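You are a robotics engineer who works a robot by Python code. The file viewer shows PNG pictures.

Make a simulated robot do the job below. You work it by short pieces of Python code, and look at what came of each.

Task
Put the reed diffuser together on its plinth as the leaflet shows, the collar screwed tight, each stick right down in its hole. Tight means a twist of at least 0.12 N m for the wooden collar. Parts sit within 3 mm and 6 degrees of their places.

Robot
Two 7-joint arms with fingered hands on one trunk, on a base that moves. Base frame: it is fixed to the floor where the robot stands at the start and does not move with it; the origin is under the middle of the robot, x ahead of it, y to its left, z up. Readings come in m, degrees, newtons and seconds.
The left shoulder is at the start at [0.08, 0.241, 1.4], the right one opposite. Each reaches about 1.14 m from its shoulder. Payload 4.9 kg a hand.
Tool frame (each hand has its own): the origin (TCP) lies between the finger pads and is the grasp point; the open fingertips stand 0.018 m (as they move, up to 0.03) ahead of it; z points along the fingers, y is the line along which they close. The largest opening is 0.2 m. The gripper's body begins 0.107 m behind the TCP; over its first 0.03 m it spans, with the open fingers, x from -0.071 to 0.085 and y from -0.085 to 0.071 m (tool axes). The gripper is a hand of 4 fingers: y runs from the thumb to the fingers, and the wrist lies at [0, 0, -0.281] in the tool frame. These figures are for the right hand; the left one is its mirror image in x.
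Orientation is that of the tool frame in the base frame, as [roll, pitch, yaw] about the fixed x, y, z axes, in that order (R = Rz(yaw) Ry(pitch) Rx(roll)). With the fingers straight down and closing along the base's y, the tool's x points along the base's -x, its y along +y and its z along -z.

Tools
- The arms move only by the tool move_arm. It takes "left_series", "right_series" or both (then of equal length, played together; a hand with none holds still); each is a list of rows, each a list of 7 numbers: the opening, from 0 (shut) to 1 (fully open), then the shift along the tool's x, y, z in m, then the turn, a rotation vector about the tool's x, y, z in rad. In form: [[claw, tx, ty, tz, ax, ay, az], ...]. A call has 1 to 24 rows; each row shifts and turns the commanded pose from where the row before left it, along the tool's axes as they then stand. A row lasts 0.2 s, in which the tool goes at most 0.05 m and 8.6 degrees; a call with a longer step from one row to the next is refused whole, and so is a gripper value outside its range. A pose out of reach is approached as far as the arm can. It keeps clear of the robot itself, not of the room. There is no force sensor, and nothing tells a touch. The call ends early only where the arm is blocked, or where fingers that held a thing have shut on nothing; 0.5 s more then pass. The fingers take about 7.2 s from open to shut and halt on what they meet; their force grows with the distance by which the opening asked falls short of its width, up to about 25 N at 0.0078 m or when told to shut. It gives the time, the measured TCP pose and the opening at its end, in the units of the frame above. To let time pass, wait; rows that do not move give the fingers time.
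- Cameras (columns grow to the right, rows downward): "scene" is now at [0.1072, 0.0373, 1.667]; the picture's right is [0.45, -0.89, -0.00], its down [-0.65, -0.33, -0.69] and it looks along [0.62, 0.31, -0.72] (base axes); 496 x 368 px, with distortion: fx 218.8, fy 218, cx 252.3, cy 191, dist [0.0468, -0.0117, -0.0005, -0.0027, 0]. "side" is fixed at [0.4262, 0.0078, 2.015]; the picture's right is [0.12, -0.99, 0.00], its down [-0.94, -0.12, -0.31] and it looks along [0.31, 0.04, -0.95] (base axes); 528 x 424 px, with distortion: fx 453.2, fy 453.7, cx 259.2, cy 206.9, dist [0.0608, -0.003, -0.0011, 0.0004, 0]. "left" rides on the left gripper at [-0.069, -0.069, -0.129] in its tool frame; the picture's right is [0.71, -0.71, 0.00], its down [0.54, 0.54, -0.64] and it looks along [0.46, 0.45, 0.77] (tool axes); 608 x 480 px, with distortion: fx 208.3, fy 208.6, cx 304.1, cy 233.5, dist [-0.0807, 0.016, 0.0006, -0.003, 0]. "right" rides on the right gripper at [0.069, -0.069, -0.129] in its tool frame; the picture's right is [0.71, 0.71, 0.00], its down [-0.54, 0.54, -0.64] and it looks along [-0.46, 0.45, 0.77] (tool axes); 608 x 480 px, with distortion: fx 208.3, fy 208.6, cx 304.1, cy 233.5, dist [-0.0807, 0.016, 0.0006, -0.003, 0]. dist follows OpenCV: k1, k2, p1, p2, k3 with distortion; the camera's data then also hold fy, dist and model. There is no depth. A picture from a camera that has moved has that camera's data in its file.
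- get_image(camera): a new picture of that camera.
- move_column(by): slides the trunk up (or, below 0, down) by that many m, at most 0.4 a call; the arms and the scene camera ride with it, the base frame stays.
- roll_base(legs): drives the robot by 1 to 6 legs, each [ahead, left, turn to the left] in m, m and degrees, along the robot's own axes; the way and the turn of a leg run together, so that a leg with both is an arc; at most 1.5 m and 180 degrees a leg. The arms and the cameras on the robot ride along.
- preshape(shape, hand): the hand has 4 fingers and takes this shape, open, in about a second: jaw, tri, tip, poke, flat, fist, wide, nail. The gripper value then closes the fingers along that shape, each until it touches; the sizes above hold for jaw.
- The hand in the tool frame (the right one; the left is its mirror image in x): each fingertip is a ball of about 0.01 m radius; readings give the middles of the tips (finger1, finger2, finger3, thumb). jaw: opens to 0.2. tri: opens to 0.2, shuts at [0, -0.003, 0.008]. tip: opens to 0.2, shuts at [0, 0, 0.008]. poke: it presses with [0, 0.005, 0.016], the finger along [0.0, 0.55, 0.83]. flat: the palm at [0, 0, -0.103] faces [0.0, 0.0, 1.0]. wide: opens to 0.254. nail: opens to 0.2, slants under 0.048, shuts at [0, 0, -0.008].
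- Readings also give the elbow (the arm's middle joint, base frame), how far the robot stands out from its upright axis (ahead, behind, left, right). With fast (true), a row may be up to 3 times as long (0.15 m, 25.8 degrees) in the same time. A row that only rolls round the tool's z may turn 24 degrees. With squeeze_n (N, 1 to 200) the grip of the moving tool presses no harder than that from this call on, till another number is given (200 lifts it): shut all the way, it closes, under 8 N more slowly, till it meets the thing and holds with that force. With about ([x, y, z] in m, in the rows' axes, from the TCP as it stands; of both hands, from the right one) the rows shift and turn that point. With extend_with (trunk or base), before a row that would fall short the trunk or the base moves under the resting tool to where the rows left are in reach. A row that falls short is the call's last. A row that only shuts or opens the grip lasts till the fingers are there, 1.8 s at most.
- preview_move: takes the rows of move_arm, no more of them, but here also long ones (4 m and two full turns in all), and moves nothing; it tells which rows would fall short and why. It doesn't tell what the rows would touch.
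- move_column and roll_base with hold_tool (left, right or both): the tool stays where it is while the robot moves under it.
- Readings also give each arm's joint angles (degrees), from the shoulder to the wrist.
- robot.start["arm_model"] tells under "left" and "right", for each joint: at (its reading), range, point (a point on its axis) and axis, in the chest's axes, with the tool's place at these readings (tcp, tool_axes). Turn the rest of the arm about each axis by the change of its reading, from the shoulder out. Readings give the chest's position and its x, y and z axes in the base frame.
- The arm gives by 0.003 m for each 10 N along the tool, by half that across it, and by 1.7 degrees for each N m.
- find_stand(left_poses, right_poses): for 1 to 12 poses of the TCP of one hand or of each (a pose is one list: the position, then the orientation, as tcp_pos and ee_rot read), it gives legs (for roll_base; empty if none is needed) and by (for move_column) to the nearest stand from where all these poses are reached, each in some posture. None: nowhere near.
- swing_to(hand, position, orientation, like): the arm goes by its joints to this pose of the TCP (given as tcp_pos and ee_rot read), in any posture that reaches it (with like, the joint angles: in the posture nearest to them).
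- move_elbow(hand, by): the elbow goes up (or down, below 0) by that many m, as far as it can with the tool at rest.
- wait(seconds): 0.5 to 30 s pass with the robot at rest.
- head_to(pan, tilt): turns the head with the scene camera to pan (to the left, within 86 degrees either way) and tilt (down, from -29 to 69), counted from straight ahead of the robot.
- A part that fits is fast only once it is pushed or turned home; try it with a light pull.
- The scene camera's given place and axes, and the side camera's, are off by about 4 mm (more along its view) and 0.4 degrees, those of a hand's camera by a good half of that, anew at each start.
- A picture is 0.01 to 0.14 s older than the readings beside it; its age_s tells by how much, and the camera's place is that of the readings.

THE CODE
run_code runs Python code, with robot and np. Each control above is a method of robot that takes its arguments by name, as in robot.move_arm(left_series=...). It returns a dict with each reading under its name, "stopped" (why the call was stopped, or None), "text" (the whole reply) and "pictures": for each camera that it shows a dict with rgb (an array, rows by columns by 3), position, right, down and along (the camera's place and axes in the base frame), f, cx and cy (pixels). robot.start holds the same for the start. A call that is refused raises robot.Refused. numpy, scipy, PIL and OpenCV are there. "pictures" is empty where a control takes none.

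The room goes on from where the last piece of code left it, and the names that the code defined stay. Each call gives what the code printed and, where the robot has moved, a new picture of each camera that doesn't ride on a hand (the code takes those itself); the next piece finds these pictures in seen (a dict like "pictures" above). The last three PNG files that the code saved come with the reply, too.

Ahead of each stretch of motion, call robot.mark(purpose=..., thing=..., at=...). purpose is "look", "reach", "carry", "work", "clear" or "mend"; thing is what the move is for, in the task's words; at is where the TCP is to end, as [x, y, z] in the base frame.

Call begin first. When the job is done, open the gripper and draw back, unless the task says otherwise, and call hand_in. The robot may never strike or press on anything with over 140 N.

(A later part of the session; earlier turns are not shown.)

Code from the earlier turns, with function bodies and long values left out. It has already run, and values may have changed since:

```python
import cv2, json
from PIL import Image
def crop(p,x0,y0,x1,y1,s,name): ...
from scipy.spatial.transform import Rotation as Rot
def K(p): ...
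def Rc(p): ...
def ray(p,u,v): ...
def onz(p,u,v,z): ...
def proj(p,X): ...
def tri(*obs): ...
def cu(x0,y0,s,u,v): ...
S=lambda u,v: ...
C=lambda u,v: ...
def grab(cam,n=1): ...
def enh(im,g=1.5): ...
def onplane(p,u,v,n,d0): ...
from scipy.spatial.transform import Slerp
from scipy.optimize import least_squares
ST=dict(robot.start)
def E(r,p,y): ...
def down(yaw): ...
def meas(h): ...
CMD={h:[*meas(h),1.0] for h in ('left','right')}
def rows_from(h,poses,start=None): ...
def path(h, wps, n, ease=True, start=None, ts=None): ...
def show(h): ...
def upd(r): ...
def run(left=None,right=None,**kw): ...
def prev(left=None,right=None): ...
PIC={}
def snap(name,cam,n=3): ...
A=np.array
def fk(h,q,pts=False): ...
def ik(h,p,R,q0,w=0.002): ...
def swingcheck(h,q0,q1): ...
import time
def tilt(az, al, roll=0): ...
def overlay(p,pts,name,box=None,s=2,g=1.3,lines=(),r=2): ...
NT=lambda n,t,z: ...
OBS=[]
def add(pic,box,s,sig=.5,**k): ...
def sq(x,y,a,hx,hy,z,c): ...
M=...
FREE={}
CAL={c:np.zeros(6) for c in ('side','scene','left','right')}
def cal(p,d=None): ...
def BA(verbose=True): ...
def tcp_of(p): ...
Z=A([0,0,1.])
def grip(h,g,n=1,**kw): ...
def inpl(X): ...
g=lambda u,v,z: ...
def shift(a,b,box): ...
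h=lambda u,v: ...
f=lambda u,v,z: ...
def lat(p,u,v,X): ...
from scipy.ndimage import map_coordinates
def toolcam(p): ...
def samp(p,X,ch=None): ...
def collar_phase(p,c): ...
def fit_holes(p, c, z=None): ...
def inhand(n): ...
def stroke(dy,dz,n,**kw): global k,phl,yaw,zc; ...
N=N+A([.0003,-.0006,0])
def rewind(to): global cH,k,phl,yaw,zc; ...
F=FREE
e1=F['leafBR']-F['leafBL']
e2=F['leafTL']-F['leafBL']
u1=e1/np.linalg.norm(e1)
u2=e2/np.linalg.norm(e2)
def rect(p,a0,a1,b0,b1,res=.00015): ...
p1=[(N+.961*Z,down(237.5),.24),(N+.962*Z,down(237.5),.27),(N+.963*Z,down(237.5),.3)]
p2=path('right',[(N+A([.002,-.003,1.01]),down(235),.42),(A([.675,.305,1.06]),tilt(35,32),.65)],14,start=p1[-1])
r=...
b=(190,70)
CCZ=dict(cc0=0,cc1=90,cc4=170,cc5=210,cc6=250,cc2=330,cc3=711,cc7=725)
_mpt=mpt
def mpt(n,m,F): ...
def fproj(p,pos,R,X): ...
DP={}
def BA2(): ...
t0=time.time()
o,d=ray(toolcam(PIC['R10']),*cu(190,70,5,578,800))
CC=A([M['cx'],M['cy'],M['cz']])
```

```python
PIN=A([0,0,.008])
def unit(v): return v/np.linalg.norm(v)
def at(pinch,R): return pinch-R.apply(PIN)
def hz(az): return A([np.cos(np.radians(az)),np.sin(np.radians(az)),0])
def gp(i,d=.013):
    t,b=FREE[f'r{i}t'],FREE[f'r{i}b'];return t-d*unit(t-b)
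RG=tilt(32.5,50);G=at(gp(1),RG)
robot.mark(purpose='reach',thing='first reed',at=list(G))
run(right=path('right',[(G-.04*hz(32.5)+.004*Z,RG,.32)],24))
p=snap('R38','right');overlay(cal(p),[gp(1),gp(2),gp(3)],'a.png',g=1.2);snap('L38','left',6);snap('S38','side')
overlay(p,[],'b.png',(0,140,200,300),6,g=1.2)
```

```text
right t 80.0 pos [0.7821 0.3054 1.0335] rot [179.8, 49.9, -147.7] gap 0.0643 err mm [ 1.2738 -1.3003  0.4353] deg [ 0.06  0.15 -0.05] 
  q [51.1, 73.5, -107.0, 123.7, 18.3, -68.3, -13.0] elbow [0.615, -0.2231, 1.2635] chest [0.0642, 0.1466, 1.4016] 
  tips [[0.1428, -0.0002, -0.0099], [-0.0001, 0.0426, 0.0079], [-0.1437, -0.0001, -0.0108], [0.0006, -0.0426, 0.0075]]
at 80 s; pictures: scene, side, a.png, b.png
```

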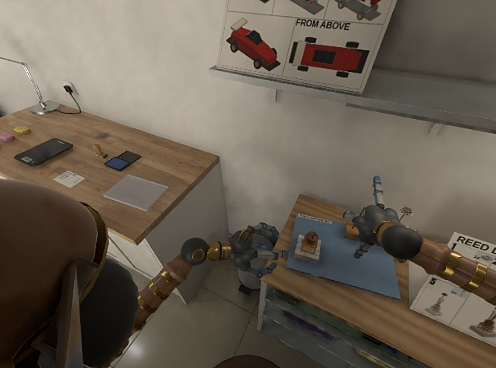

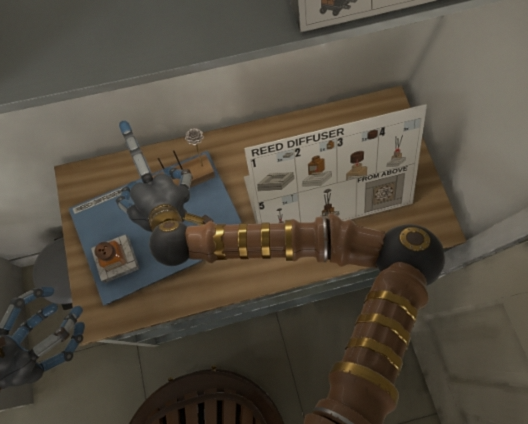

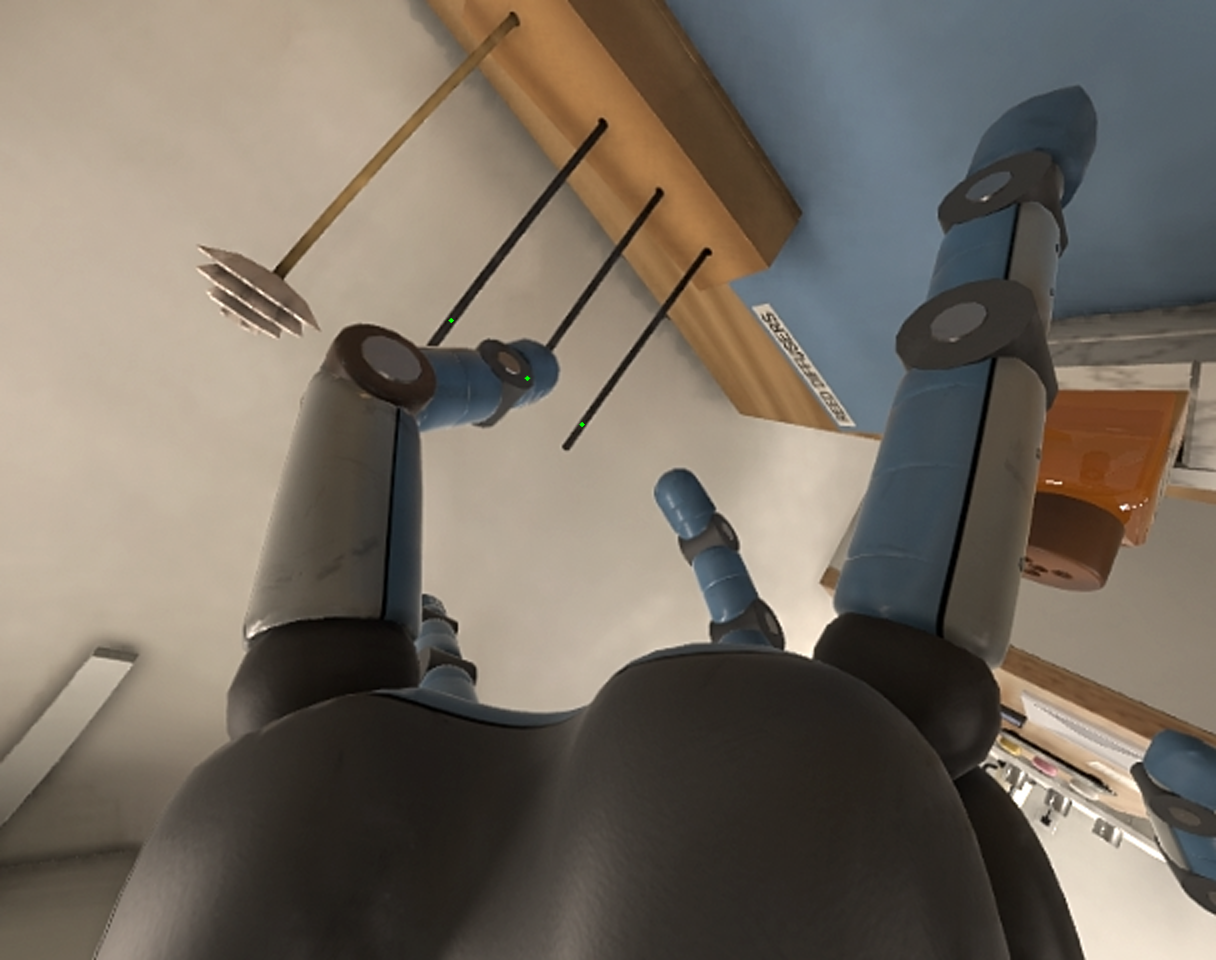

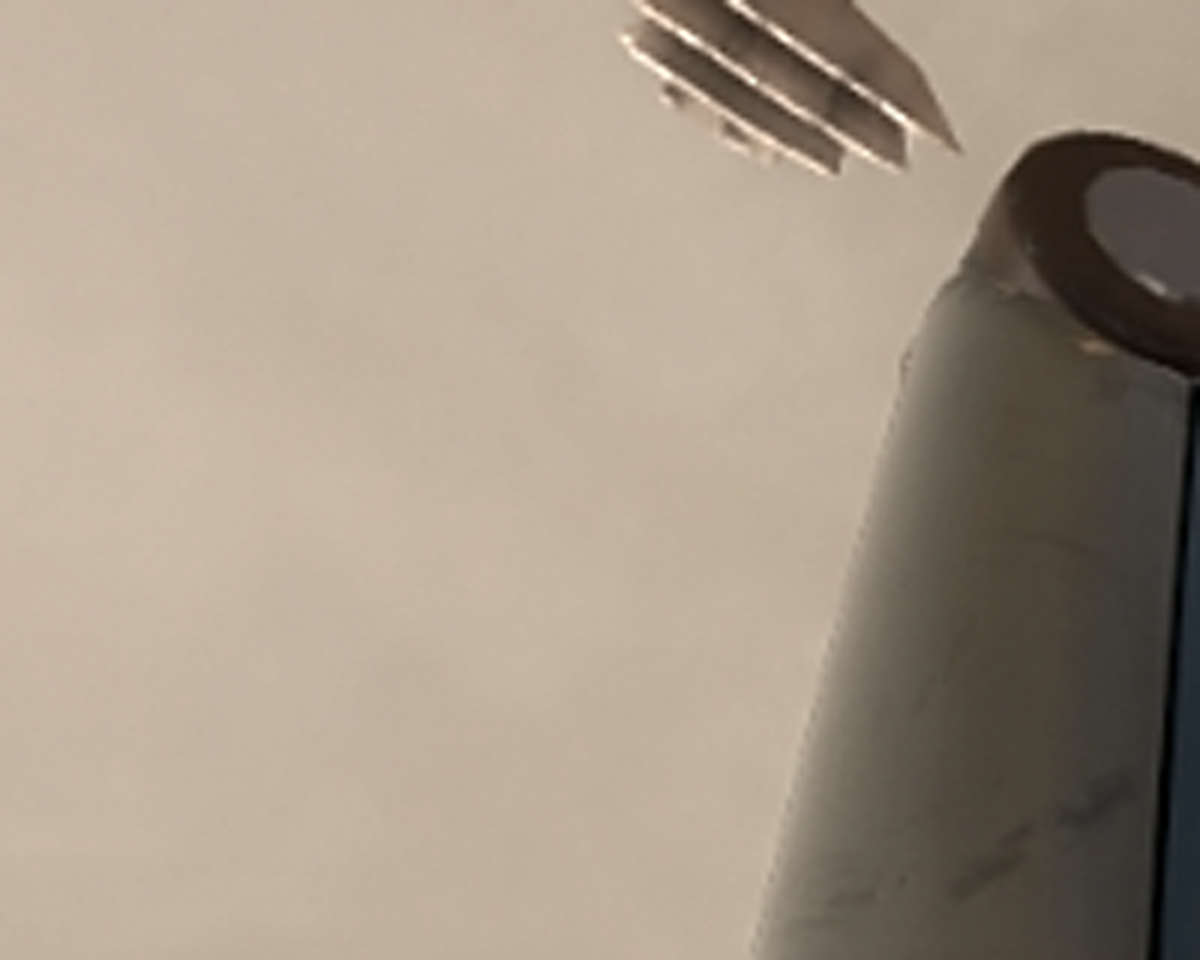

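```python
def rays(p,uv):
    x=cv2.undistortPointsIter(A(uv,float).reshape(-1,1,2),K(p),A(p['dist']),None,None,(3,100,1e-9))[:,0]
    d=np.c_[x,np.ones(len(x))]@Rc(p).T;return d/np.linalg.norm(d,axis=1)[:,None]
def fitline(p,a,b,search=7,dia=.004,ch=None,minc=10,ret=False):
    im=p['rgb'].astype(float);im=im.mean(2) if ch is None else im[...,ch];H,W=im.shape
    X=a+np.linspace(0,1,70)[:,None]*(b-a);uv=proj(p,X);t=np.gradient(uv,axis=0);t/=np.linalg.norm(t,axis=1)[:,None];pts=[]
    side=unit(np.cross(b-a,a-p['position']));hw=np.abs(((proj(p,X+side*dia/2)-uv)*np.c_[-t[:,1],t[:,0]]).sum(1))
    for u,tt,w in zip(uv,t,hw):
        if not(3<u[0]<W-3 and 2<u[1]<H-3): continue
        n=A([-tt[1],tt[0]]);m=int((w+2.2)*10);s=np.arange(-search*10-m,search*10+m+1)/10
        v=map_coordinates(im,[u[1]+s*n[1],u[0]+s*n[0]],order=1,mode='nearest')
        sc=np.minimum(v[:-2*m],v[2*m:])-v[m:-m];i=int(np.argmax(sc))+m
        if sc[i-m]<minc: continue
        lo=v[i];tl=(v[i-m]+lo)/2;tr=(v[i+m]+lo)/2
        il=i-np.argmax(v[i::-1]>tl);ir=i+np.argmax(v[i:]>tr)
        pts.append(u+n*(s[il]+s[ir])/2)
    if len(pts)<6: return None
    pts=A(pts);D=rays(p,pts);best=None;rg_=np.random.default_rng(0)
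    for _ in range(200):
        i,j=rg_.choice(len(D),2,replace=False);n=unit(np.cross(D[i],D[j]));inl=np.abs(D@n)*p['f']<.45
        if best is None or inl.sum()>best.sum(): best=inl
    n=np.linalg.svd(D[best])[2][2]
    return dict(o=A(p['position']),n=n,pts=pts[best],f=p['f'],cnt=int(best.sum()))
def axis_from(Ls,z0,z1):
    out=[];res=[]
    for z in(z0,z1):
        Am=A([L['n'][:2]*L.get('w',1) for L in Ls]);bb=A([(L['n']@L['o']-L['n'][2]*z)*L.get('w',1) for L in Ls])
        x=np.linalg.lstsq(Am,bb,rcond=None)[0];out.append(np.r_[x,z]);res.append(((Am@x-bb)*1e3).round(1))
    return out[0],out[1],res
def calp(n): return cal(PIC[n],CAL[PIC[n]['cam']]+DP.get(n,0))
add('R38',(0,0),2,.6,r1b=(708,251),r2b=(659,192),r3b=(603,123),flb=(514,19),r1t=(565,449))
BA2()
AX={}
for s in('r1','r2','r3','fl'):
    a,b=FREE[s+'b'],FREE[s+'t'];Ls=[];nm=[]
    for n in('R2','R37','R38','L2','side0','R5'):
        if n=='R5' and s!='r1': continue
        L=fitline(calp(n),a+.05*(b-a),a+(.97 if s!='fl' else .85)*(b-a),4,ch=2 if s=='fl' else None)
        if L and L['cnt']>25: L['w']=.5 if n=='side0' else 1;Ls.append(L);nm.append((n,L['cnt']))
    AX[s]=axis_from(Ls,.903,1.024);print(s,nm,AX[s])
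```

```text
{'mx': 0.7243, 'my': 0.314, 'ma': 32.4062, 'mhx': 0.1383, 'mhy': 0.1984, 'mz': 0.8625, 'px': 0.6169, 'py': 0.3995, 'pa': 39.2218, 'ph': 0.0445, 'pk': 0.026, 'pz': 0.8928, 'pf': 0.8811, 'bx': 0.7067, 'by': 0.2683, 'ba': 4.711, 'bh': 0.0244, 'bz': 0.9236, 'bnz': 0.9438, 'cx': 0.6169, 'cy': 0.4001, 'cz': 0.9715, 'pitch': 0.0034}
{'r2b': array([0.8361, 0.2972, 0.9046]), 'flb': array([0.8854, 0.2194, 0.9044]), 'tabBL': array([0.8536, 0.6325, 0.8481]), 'r3b': array([0.8574, 0.2634, 0.9044]), 'tabFR': array([ 0.7827, -0.4934,  0.8446]), 'leafTR': array([ 1.0106, -0.2955,  1.1092]), 'col': array([0.7631, 0.4199, 0.8906]), 'tabFL': array([0.4009, 0.4516, 0.8406]), 'r3t': array([0.8576, 0.2666, 1.0383]), 'r2t': array([0.8364, 0.3002, 1.0375]), 'leafBL': array([0.7112, 0.0387, 0.8539]), 'r1t': array([0.8195, 0.3313, 1.0384]), 'r1b': array([0.8151, 0.3309, 0.9042]), 'flt': array([0.8929, 0.2219, 1.0589]), 'leafBR': array([ 0.8664, -0.3508,  0.8568]), 'leafTL': array([0.8521, 0.0948, 1.1115])}
side [-2.4926 -0.5383 -0.9929] [ 0.0045  0.0484 -0.1946]
scene [ 3.0192 -1.7517 -5.2672] [ 0.3472  0.4172 -0.1824]
left [-1.7739  1.1898 -0.2582] [-0.0045  0.1314  0.135 ]
right [-1.2388 -0.2282 -3.2459] [-0.0041 -0.051  -0.1369]
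rms 0.6374873318128612 [('L2', 'ptBR', array([-0. ,  1.4])), ('L2', 'matFL', array([-0. , -1.2])), ('scene0', 'ptBL', array([0.1, 1.4]))]
r1 [('R2', 54), ('R37', 70), ('R38', 69), ('L2', 45), ('side0', 70), ('R5', 26)] (array([0.8162, 0.3311, 0.903 ]), array([0.8192, 0.3312, 1.024 ]), [array([ 0. , -0.6, -0.2, -0.1, -0.3,  0.3]), array([-0. , -0.6,  0.1, -0.5, -0.2,  0.9])])
r2 [('R2', 60), ('R37', 70), ('R38', 54), ('L2', 41), ('side0', 70)] (array([0.8364, 0.2978, 0.903 ]), array([0.8353, 0.2991, 1.024 ]), [array([-0.2, -0.5,  0.1,  0.1,  0.3]), array([ 0. , -0.2,  0.1,  0. ,  0.3])])
r3 [('R2', 70), ('R37', 27), ('R38', 70), ('L2', 36), ('side0', 70)] (array([0.8583, 0.2643, 0.903 ]), array([0.857, 0.266, 1.024]), [array([ 0.1, -0.4, -0.1,  0.1,  0.3]), array([-0.1,  0.3,  0.2, -0.1,  0.2])])
fl [('R37', 64), ('R38', 67), ('side0', 40)] (array([0.8794, 0.2176, 0.903 ]), array([0.8908, 0.2205, 1.024 ]), [array([-0.2, -0.3, -0.3]), array([-0. , -0.1, -0.1])])
at 80 s; pictures: none, as the robot has not moved
```

```python
OFF=A([.0012,-.001,.0006])
RG=tilt(10,50);G=at(AX['r1'][1],RG)-OFF
ps=path('right',[(G-.022*hz(12)+.002*Z,tilt(14,50),.1),(G,RG,.08)],13,ts=[.62,1])
run(right=ps)
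p=snap('R39','right');t=toolcam(p);tips=A(ST['right_fingertips'])
overlay(t,[PIN,tips[1],tips[3]],'a.png',(230,90,400,290),5,g=1.3);snap('L39','left');snap('S39','side')
L=fitline(cal(p),AX['r1'][0],AX['r1'][1],5);a,R=tcp_of(p);print(L['cnt'],'pinch off plane mm',(a+R.apply(PIN)-L['o'])@L['n']*1e3,L['n'])
print('pinch - target',(a+R.apply(PIN)-AX['r1'][1])*1e3)
overlay(PIC['S39'],[],'b.png',(100,110,230,240),7,g=1.5)
```

```text
right t 83.1 pos [0.8131 0.3299 1.0287] rot [-179.9, 50.1, -169.9] gap 0.0155 err mm [ 1.133  -1.27    0.1577] deg [-0.05 -0.11  0.02] 
  q [37.4, 67.8, -99.8, 113.8, 15.6, -90.2, -0.4] elbow [0.6293, -0.1237, 1.224] chest [0.0642, 0.1469, 1.3996] 
  tips [[0.1467, -0.0003, -0.0142], [0.0, 0.0171, 0.0081], [-0.1455, 0.0002, -0.0124], [0.0006, -0.018, 0.0081]]
70 pinch off plane mm 0.9930036504018217 [-0.57    0.8215  0.014 ]
pinch - target [-0.7946  0.981  -0.8688]
at 83 s; pictures: scene, side, a.png, b.png
```

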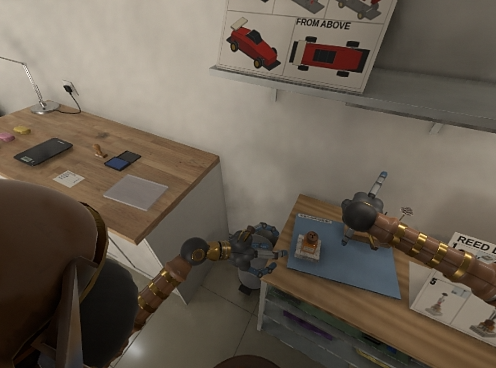

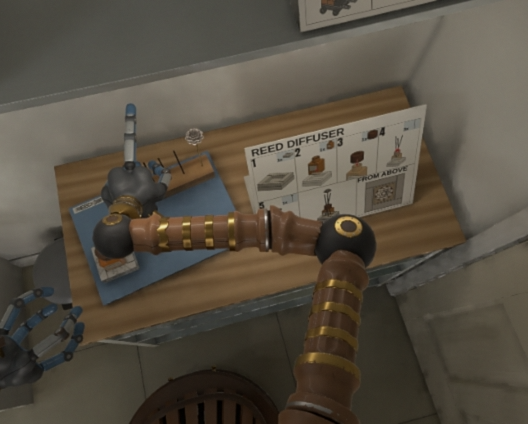

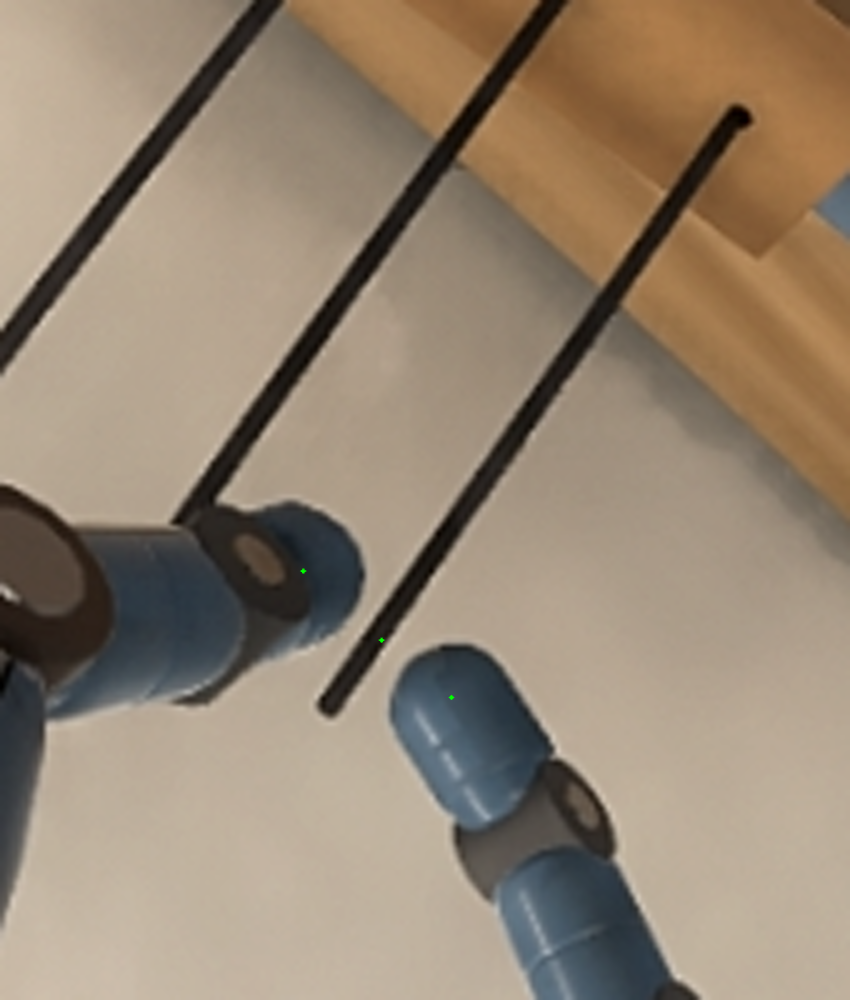

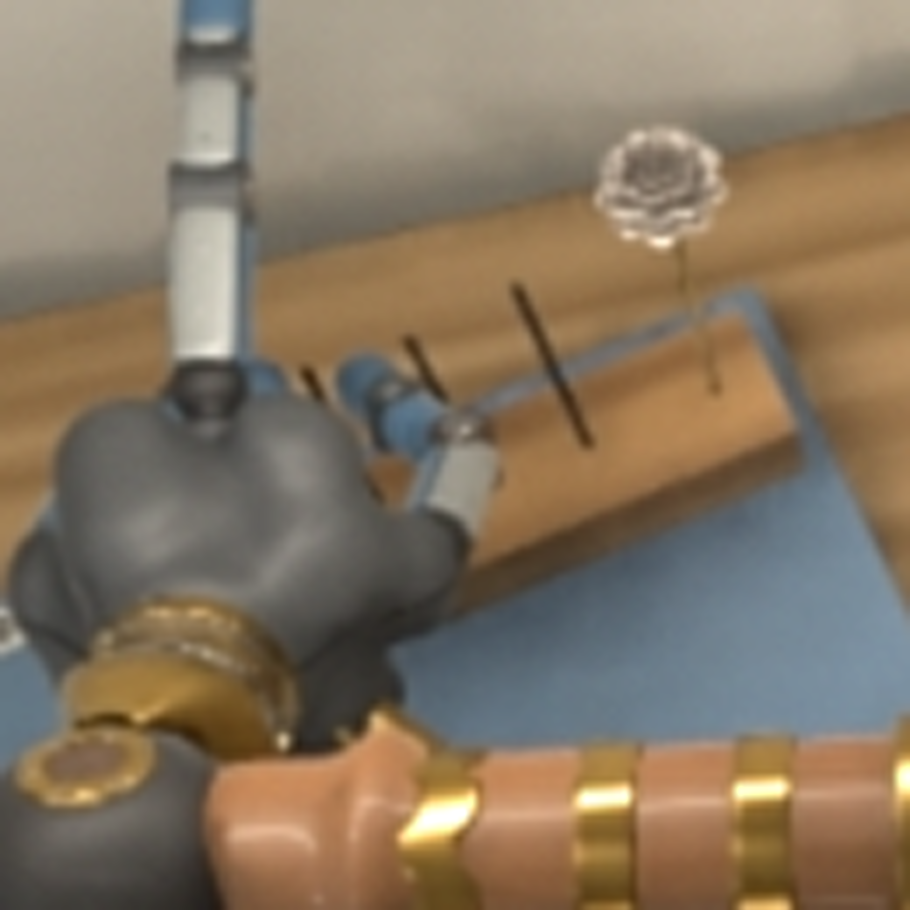

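```python
grip('right',0,1,squeeze_n=8)
p=snap('R40','right',2)
L=fitline(cal(p),AX['r1'][0],AX['r1'][1],5);a,R=tcp_of(p);e=(a+R.apply(PIN)-L['o'])@L['n']*1e3;print(L['cnt'],'pinch off plane mm',e)
overlay(toolcam(p),[PIN],'a.png',(230,90,400,290),5,g=1.3)
if abs(e)<2.5:
    robot.mark(purpose='carry',thing='first reed',at=[.622,.408,1.047])
    u=unit(AX['r1'][1]-AX['r1'][0])
    run(right=path('right',[(G+.062*u,None,0)],7))
    p=snap('R41','right');overlay(toolcam(p),[PIN],'b.png',(230,50,430,270),5,g=1.3);overlay(snap('L41','left'),[],'c.png',(240,0,360,110),8,g=1.5)
```

```text
right t 84.2 pos [0.813  0.3298 1.0285] rot [-179.9, 50.1, -169.9] gap 0.0 err mm [ 1.033  -1.37   -0.0423] deg [-0.05 -0.11  0.02] 
  q [37.4, 67.8, -99.9, 113.8, 15.6, -90.1, -0.4] elbow [0.6293, -0.1237, 1.224] chest [0.0643, 0.1469, 1.3996] 
  tips [[0.142, 0.0, -0.0093], [0.0004, 0.0101, 0.0081], [-0.1427, -0.0001, -0.0093], [-0.0006, -0.0075, 0.0081]]
66 pinch off plane mm 1.920456879553432
right t 86.0 pos [0.813  0.3305 1.0886] rot [-179.9, 50.1, -169.9] gap 0.0 err mm [-0.5182 -0.7514 -1.9228] deg [-0.05 -0.11  0.02] 
  q [37.0, 71.3, -94.6, 116.8, 21.0, -93.9, -2.5] elbow [0.6446, -0.1209, 1.2523] chest [0.0643, 0.1469, 1.3995] 
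  tips [[0.1162, -0.0005, 0.0054], [0.0004, 0.0101, 0.0081], [-0.1173, 0.0008, 0.0055], [-0.0006, -0.0075, 0.0081]]
at 86 s; pictures: scene, side, a.png, b.png, c.png
```

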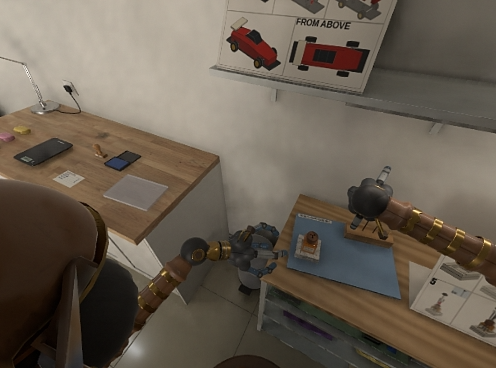

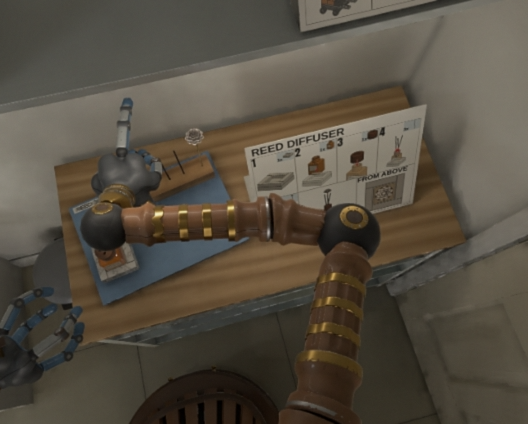

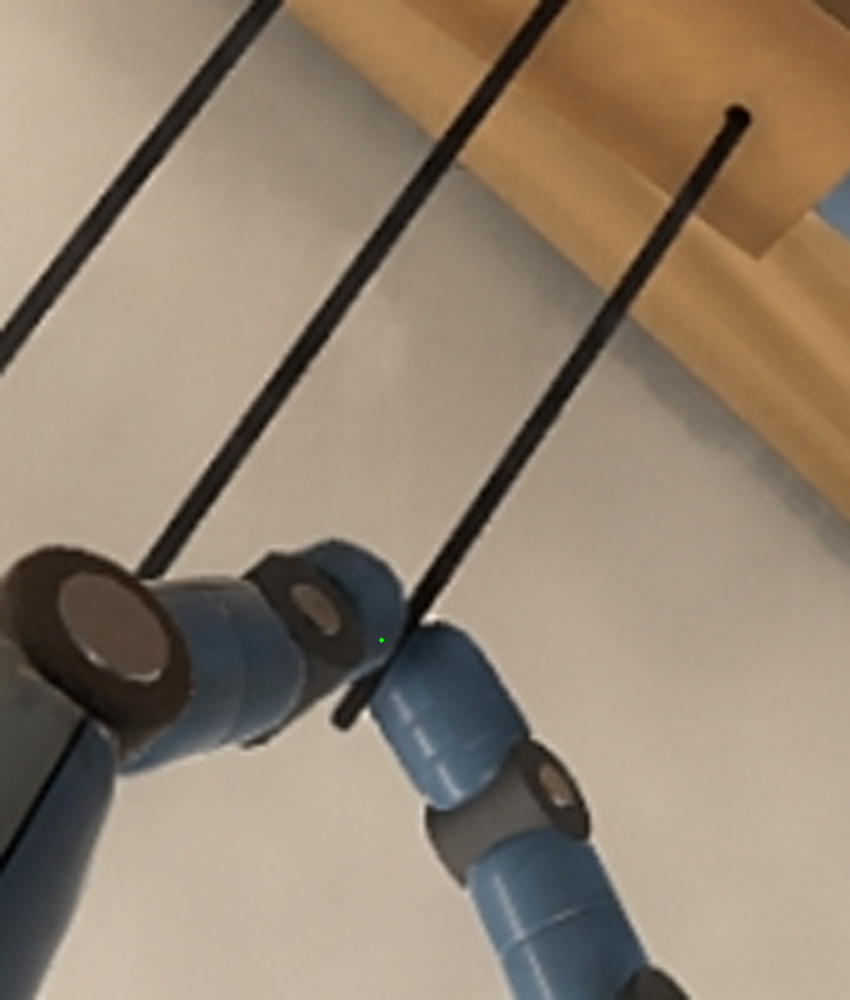

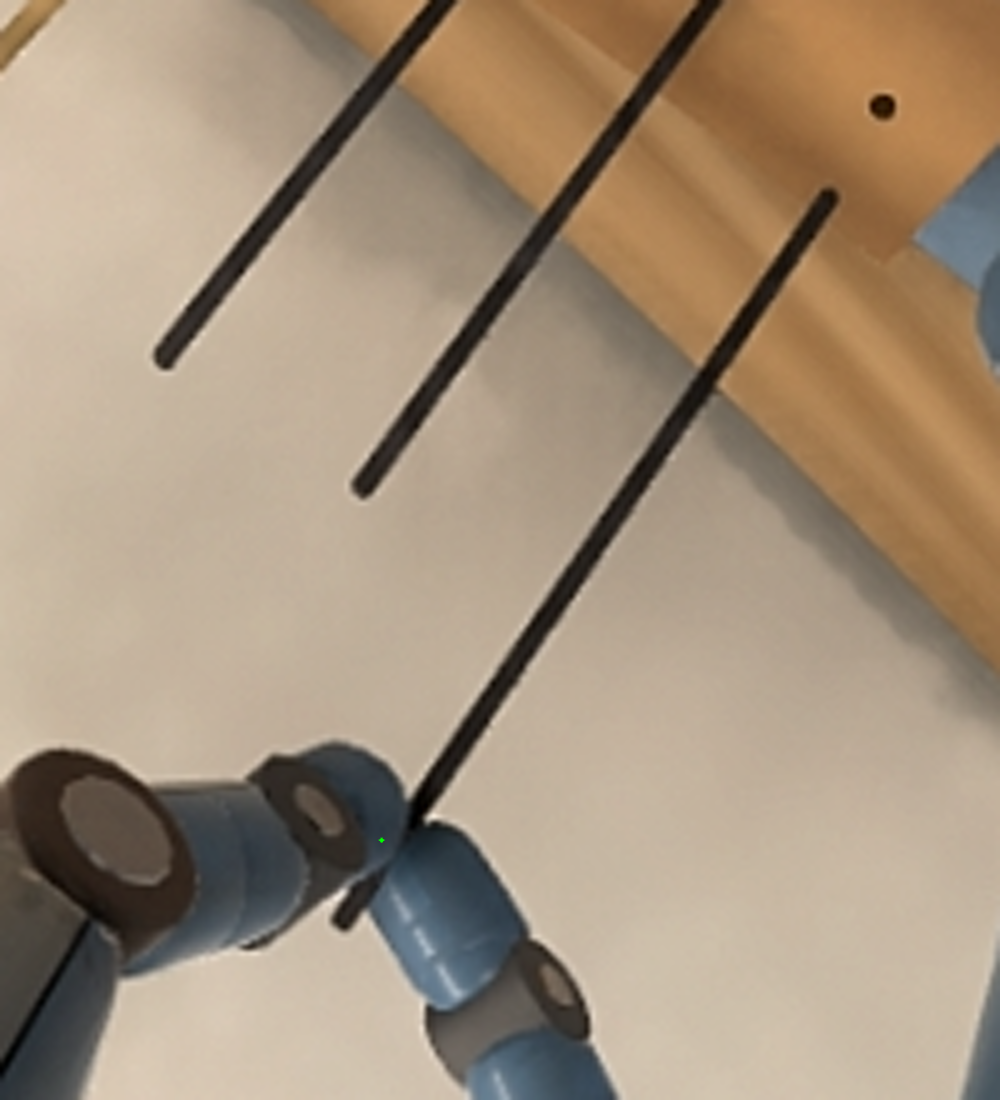

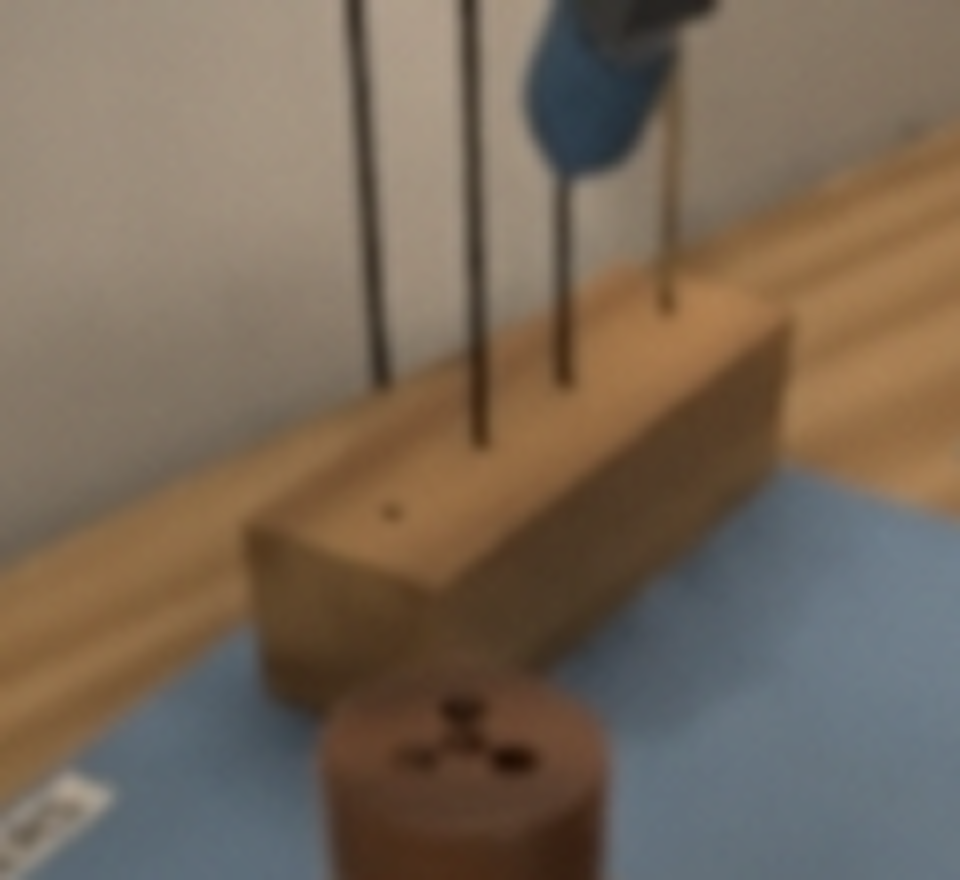

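```python
X,e=tri((cal(PIC['R41']),*cu(230,50,5,830,194)),(cal(PIC['L41']),*cu(240,0,8,382,390)));print(X,e)
a,R=tcp_of(PIC['R41']);tipT=R.inv().apply(X-a);pinT=A([0,.0015,.008]);print(tipT,np.linalg.norm(tipT-pinT))
o,d=ray(toolcam(PIC['R41']),*cu(230,50,5,830,194));print('y=0 guess',o+d*(.001-o[1])/d[1])
# height of the tip from the known rack hole: it lies on the rack axis
Xs=[];
for p,uv in((cal(PIC['R41']),cu(230,50,5,830,194)),(cal(PIC['L41']),cu(240,0,8,382,390))):
    o,d=ray(p,*uv);s=((AX['r1'][0]-o)[:2]@d[:2])/(d[:2]@d[:2]);print(o+s*d)
CC=A([.617,.4001,.9705]);PH=-23.3
def hole(az): return CC+.0082*hz(az), unit(Z*np.cos(np.radians(10))+np.sin(np.radians(10))*hz(az-85))
def align(R0,dT,u):
    v=R0.apply(dT);ax=np.cross(v,u);return Rot.from_rotvec(unit(ax)*np.arctan2(np.linalg.norm(ax),v@u))*R0
H,U=hole(PH+120)
RI=align(tilt(42,50),unit(pinT-tipT),U);PI_=H+.008*U-RI.apply(tipT)
print(PI_,RI.as_euler('xyz',degrees=True))
for dz in(0,.093):
    print('finger1',PI_-dz*U+RI.apply([.146,0,-.014]),'pip',PI_-dz*U+RI.apply([.115,0,-.06]),'f2 pip',PI_-dz*U+RI.apply([0,.06,-.04]))
aL,RL=meas('left');print(aL+RL.apply(ST['left_fingertips']))
```

```text
[0.8147 0.3317 0.9306] [0.0007, 0.0007]
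[0.121  0.0014 0.1034] 0.15406084704796708
y=0 guess [0.1215 0.001  0.1031]
[0.8154 0.3321 0.9287]
[0.8164 0.3316 0.9305]
[0.6408 0.4088 1.1358] [ 173.1068   42.8659 -143.1651]
finger1 [0.5486 0.3377 1.0467] pip [0.5453 0.3282 1.1012] f2 pip [0.5825 0.4335 1.1702]
finger1 [0.5328 0.3344 0.9551] pip [0.5295 0.325  1.0096] f2 pip [0.5667 0.4302 1.0786]
[[0.505  0.4854 0.9969]
 [0.4756 0.4991 0.9269]
 [0.4436 0.4297 0.9276]
 [0.4735 0.4156 0.9976]]
at 86 s; pictures: none, as the robot has not moved
```

```python
def carry(RI,PI_,U,n=20):
    c=CMD['right'][0];sl=Slerp([0,1],Rot.concatenate([CMD['right'][1],RI]))
    mid=c+.45*(PI_-c);mid[2]=PI_[2]+.014
    ps=path('right',[(mid,sl(.5),0),(PI_-OFF+.012*U,RI,0),(PI_-OFF,RI,0)],n)
    tp=A([q+Q.apply(tipT) for q,Q,g in ps]);near=np.linalg.norm((tp-CC)[:,:2],axis=1)<.04
    print('lowest tip near collar',tp[near,2].min());assert tp[near,2].min()>CC[2]+.005
    r=prev(right=ps);assert 'fall short' not in r['text']
    run(right=ps)
def boxat(p,X,w,h=None):
    u=proj(p,X)[0];h=h or w;x0=int(np.clip(u[0]-w/2,0,p['rgb'].shape[1]-w));y0=int(np.clip(u[1]-h/2,0,p['rgb'].shape[0]-h));return (x0,y0,x0+w,y0+h)
def look2(tag):
    r=snap('R'+tag,'right',4);l=snap('L'+tag,'left',6)
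    br=boxat(cal(r),CC,70);bl=boxat(cal(l),CC+.008*Z,70);print(br,bl)
    overlay(r,[],'a.png',br,12,1.8);overlay(l,[],'b.png',bl,12,2.0)
    Image.fromarray(enh(np.hstack([r['rgb'],l['rgb']]),1.3)).save('c.png')
carry(RI,PI_,U);look2('42')
```

```text
lowest tip near collar 0.9777784620240977
every row is in reach
right fingertips at the last pose, as now bent (base frame): [[0.575, 0.361, 1.051], [0.637, 0.42, 1.13], [0.712, 0.463, 1.21], [0.649, 0.407, 1.128]]
right t 90.3 pos [0.6411 0.4098 1.1349] rot [172.6, 43.0, -143.7] gap 0.0 err mm [ 1.4578 -0.0247 -0.288 ] deg [ 0.38  0.11 -0.19] 
  q [36.2, 72.6, -90.0, 131.9, 36.5, -84.3, -15.5] elbow [0.6495, -0.1168, 1.2678] chest [0.0644, 0.1473, 1.4011] 
  tips [[0.1162, -0.0005, 0.0054], [0.0004, 0.0101, 0.0081], [-0.1173, 0.0008, 0.0055], [-0.0006, -0.0075, 0.0081]]
(364, 39, 434, 109) (262, 51, 332, 121)
at 90 s; pictures: scene, side, a.png, b.png, c.png
```

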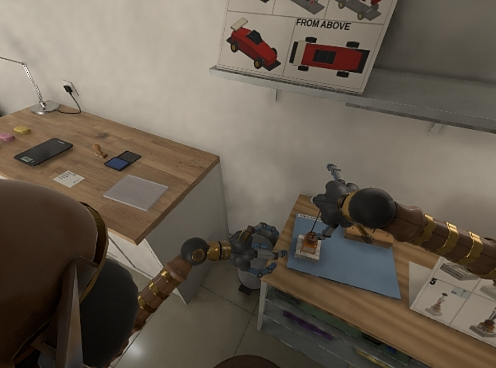

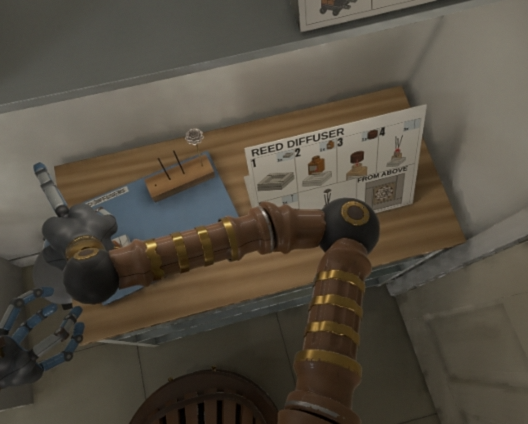

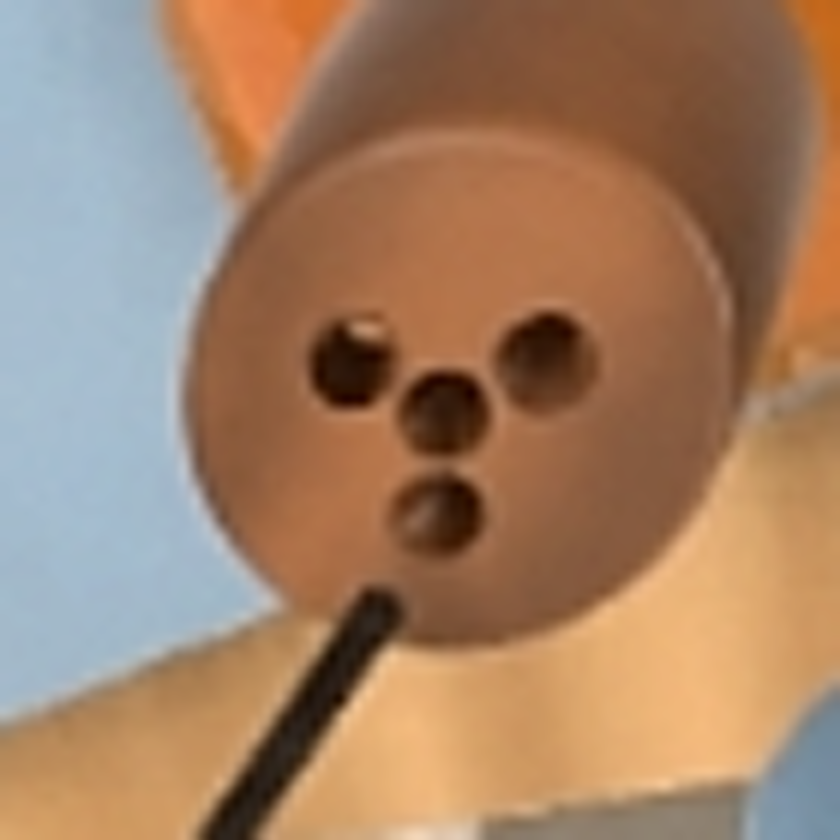

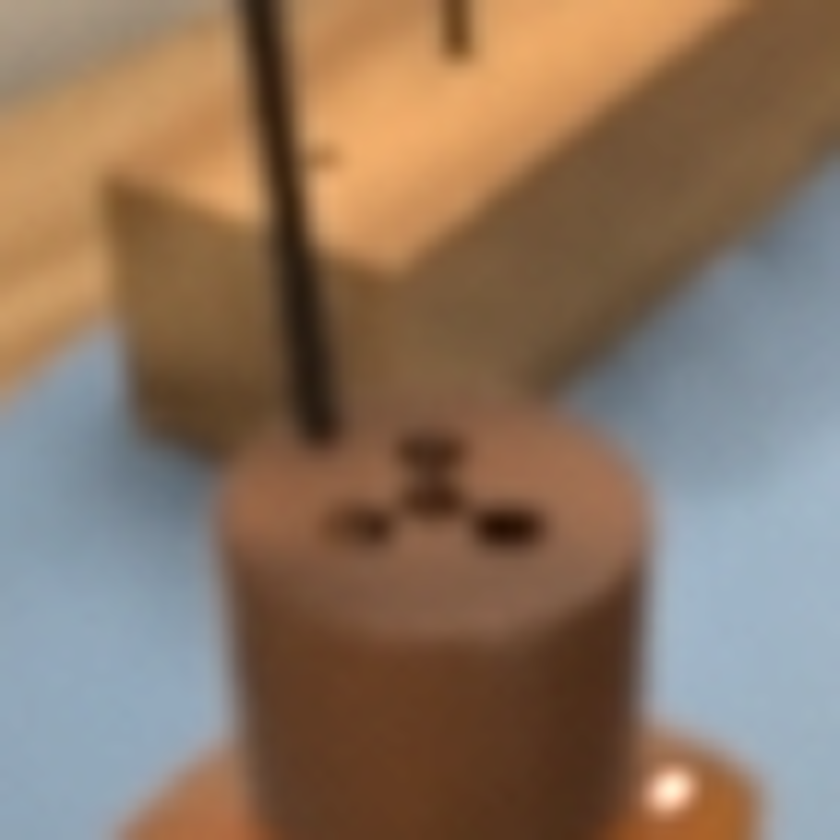

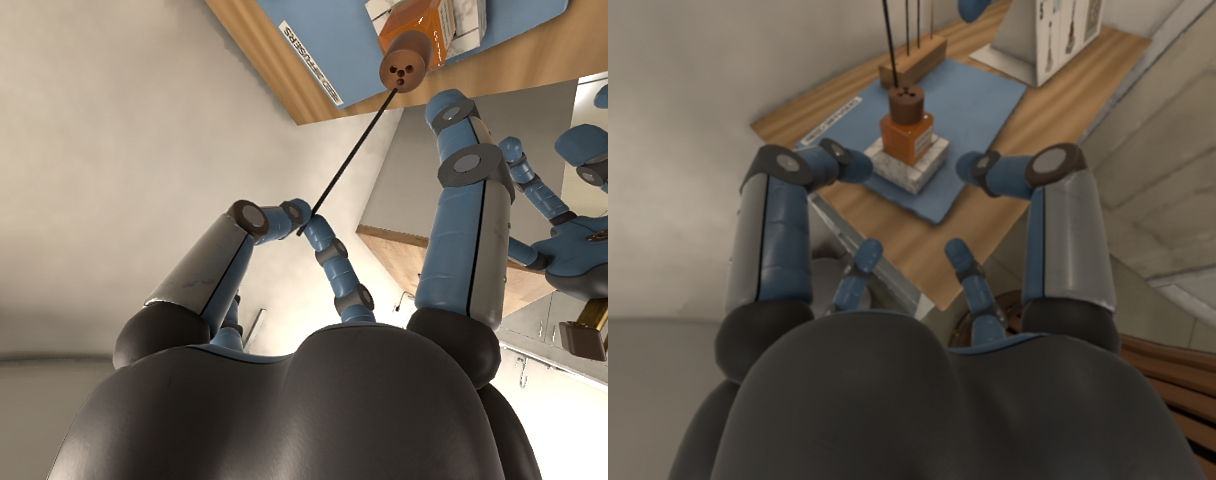

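```python
def reg(p,uv,X):
    p=cal(p);o,d=ray(p,*uv);v=X-o;p['position']=o+(v-d*(v@d));return p
def desc(u): return 'tilt %.1f az %.1f'%(np.degrees(np.arccos(u[2])),np.degrees(np.arctan2(u[1],u[0])))
def aim(tag,uvR,uvL,H,U,s0=.012,s1=.135,ch=None,search=4):
    r=reg(PIC['R'+tag],uvR,H);l=reg(PIC['L'+tag],uvL,H)
    Ls=[fitline(p,H+s0*U,H+s1*U,search,ch=ch) for p in(r,l)]
    a,b,_=axis_from(Ls,H[2],H[2]+.1);print('cnt',[L['cnt'] for L in Ls],'miss mm',(a-H)*1e3,desc(unit(b-a)),'want',desc(U))
    return a-H,unit(b-a),r,l
HL={120:cu(262,51,12,358,526),240:cu(262,51,12,506,526),0:cu(262,51,12,432,452),'c':cu(262,51,12,432,499)}
miss,u,r,l=aim('42',cu(364,39,12,436,514),HL[120],H,U)
X,e=tri((r,*cu(364,39,12,381,600)),(l,*cu(262,51,12,320,440)));print((X-H)*1e3,e)
r=reg(PIC['R42'],cu(364,39,12,446,411),CC)
for uv in((436,514),(354,362),(549,363)):
    d=onz(r,*cu(364,39,12,*uv),CC[2])-CC;print(np.linalg.norm(d),np.degrees(np.arctan2(d[1],d[0])))
```

```text
cnt [70, 36] miss mm [0.4606 2.3617 0.    ] tilt 9.5 az 7.7 want tilt 10.0 az 11.7
[1.9818 2.4021 7.4316] [0.0, 0.0]
0.008338266668079936 94.52762274580704
0.008074558286275997 -21.465568317764575
0.008193194651915684 -146.71470750880118
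at 90 s; pictures: none, as the robot has not moved
```

```python
run(right=path('right',[(CMD['right'][0]-miss-.0045*U,None,0)],3));look2('43')
```

```text
right t 91.2 pos [0.6394 0.4076 1.1314] rot [172.8, 43.1, -143.6] gap 0.0 err mm [0.9835 0.2955 0.6436] deg [ 0.32 -0.05 -0.23] 
  q [36.6, 72.2, -90.6, 132.2, 35.9, -84.2, -15.4] elbow [0.6466, -0.1195, 1.2628] chest [0.0644, 0.1472, 1.4011] 
  tips [[0.1162, -0.0005, 0.0054], [0.0004, 0.0101, 0.0081], [-0.1173, 0.0008, 0.0055], [-0.0006, -0.0075, 0.0081]]
(361, 43, 431, 113) (262, 51, 332, 121)
at 91 s; pictures: scene, side, a.png, b.png, c.png
```

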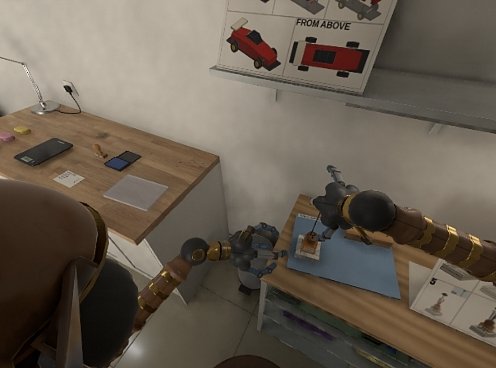

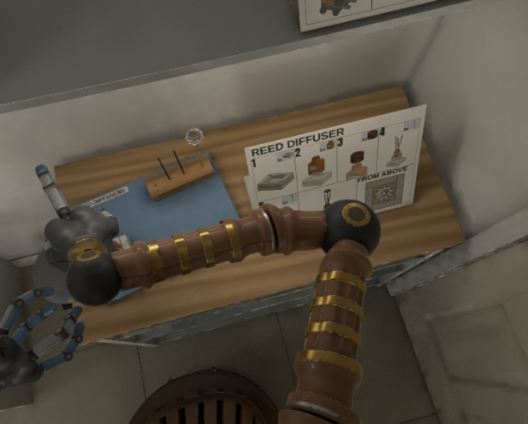

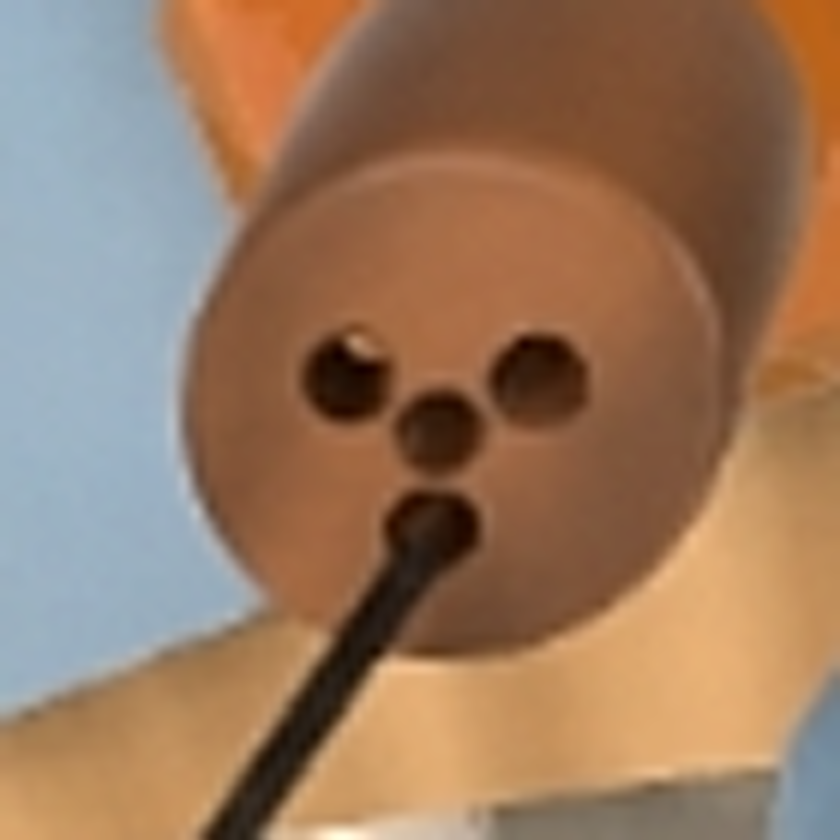

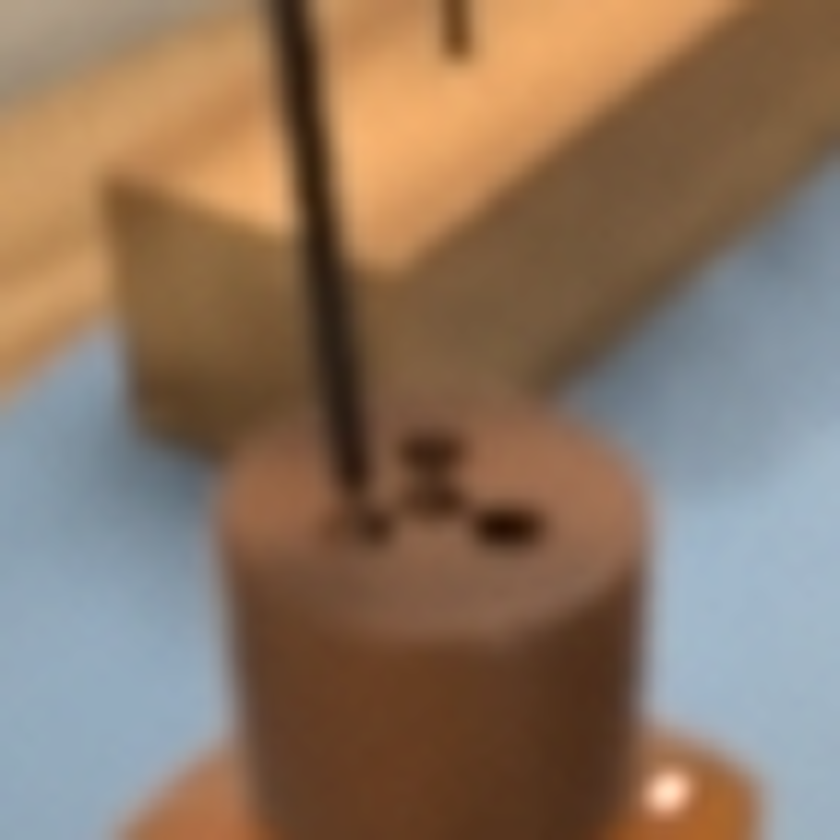

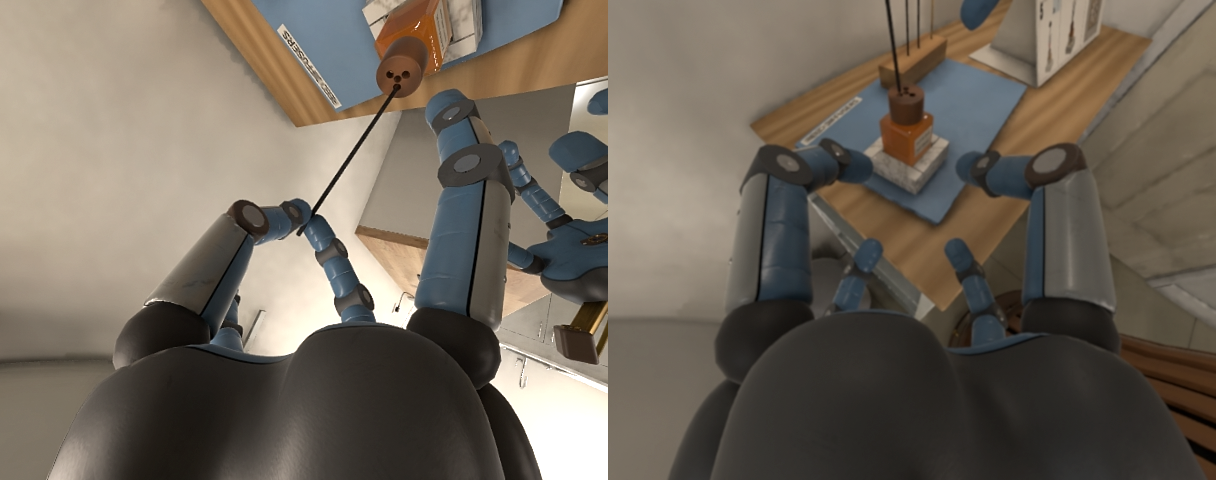

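```python
miss,u,r,l=aim('43',cu(361,43,12,431,528),HL[120],H,U)
def inhand_state(n,smax=.6):
    t=toolcam(PIC[n]);d=unit(tipT-pinT);L=fitline(t,pinT+.015*d,pinT+smax*(tipT-pinT),6)
    nn=L['n']*np.sign(L['n'][1])
    s=np.arange(.0075,.04,.00025);X=pinT-s[:,None]*d;X=X-((X-L['o'])@nn)[:,None]*nn
    v=samp(t,X);top=s[np.argmax(v>100)]
    return dict(ang=round(float(np.degrees(np.arcsin(nn@d))),2),off=round(float((pinT-L['o'])@nn*1e3),2),top=round(float(top*1e3),2))
s0=inhand_state('R43');print(inhand_state('R41'),s0)
robot.mark(purpose='work',thing='first reed',at=list(CMD['right'][0]-.088*U))
run(right=path('right',[(CMD['right'][0]-.028*U,None,0)],7));look2('44')
s1=inhand_state('R44');print(s1)
```

```text
cnt [70, 36] miss mm [-0.5093  0.0324  0.    ] tilt 9.5 az 8.2 want tilt 10.0 az 11.7
{'ang': 0.27, 'off': -0.7, 'top': 16.25} {'ang': 0.24, 'off': -0.7, 'top': 16.25}
right t 93.0 pos [0.6363 0.4046 1.1033] rot [172.6, 43.1, -143.6] gap 0.0 err mm [ 2.6446 -1.7185  0.1182] deg [ 0.44  0.03 -0.09] 
  q [37.4, 70.8, -94.2, 132.0, 32.4, -82.7, -14.7] elbow [0.6431, -0.1239, 1.2465] chest [0.0639, 0.1467, 1.3996] 
  tips [[0.1162, -0.0005, 0.0054], [0.0004, 0.0101, 0.0081], [-0.1163, 0.0003, 0.0054], [-0.0006, -0.0075, 0.0081]]
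(347, 64, 417, 134) (262, 51, 332, 121)
{'ang': -0.04, 'off': -0.71, 'top': 16.25}
at 93 s; pictures: scene, side, a.png, b.png, c.png
```

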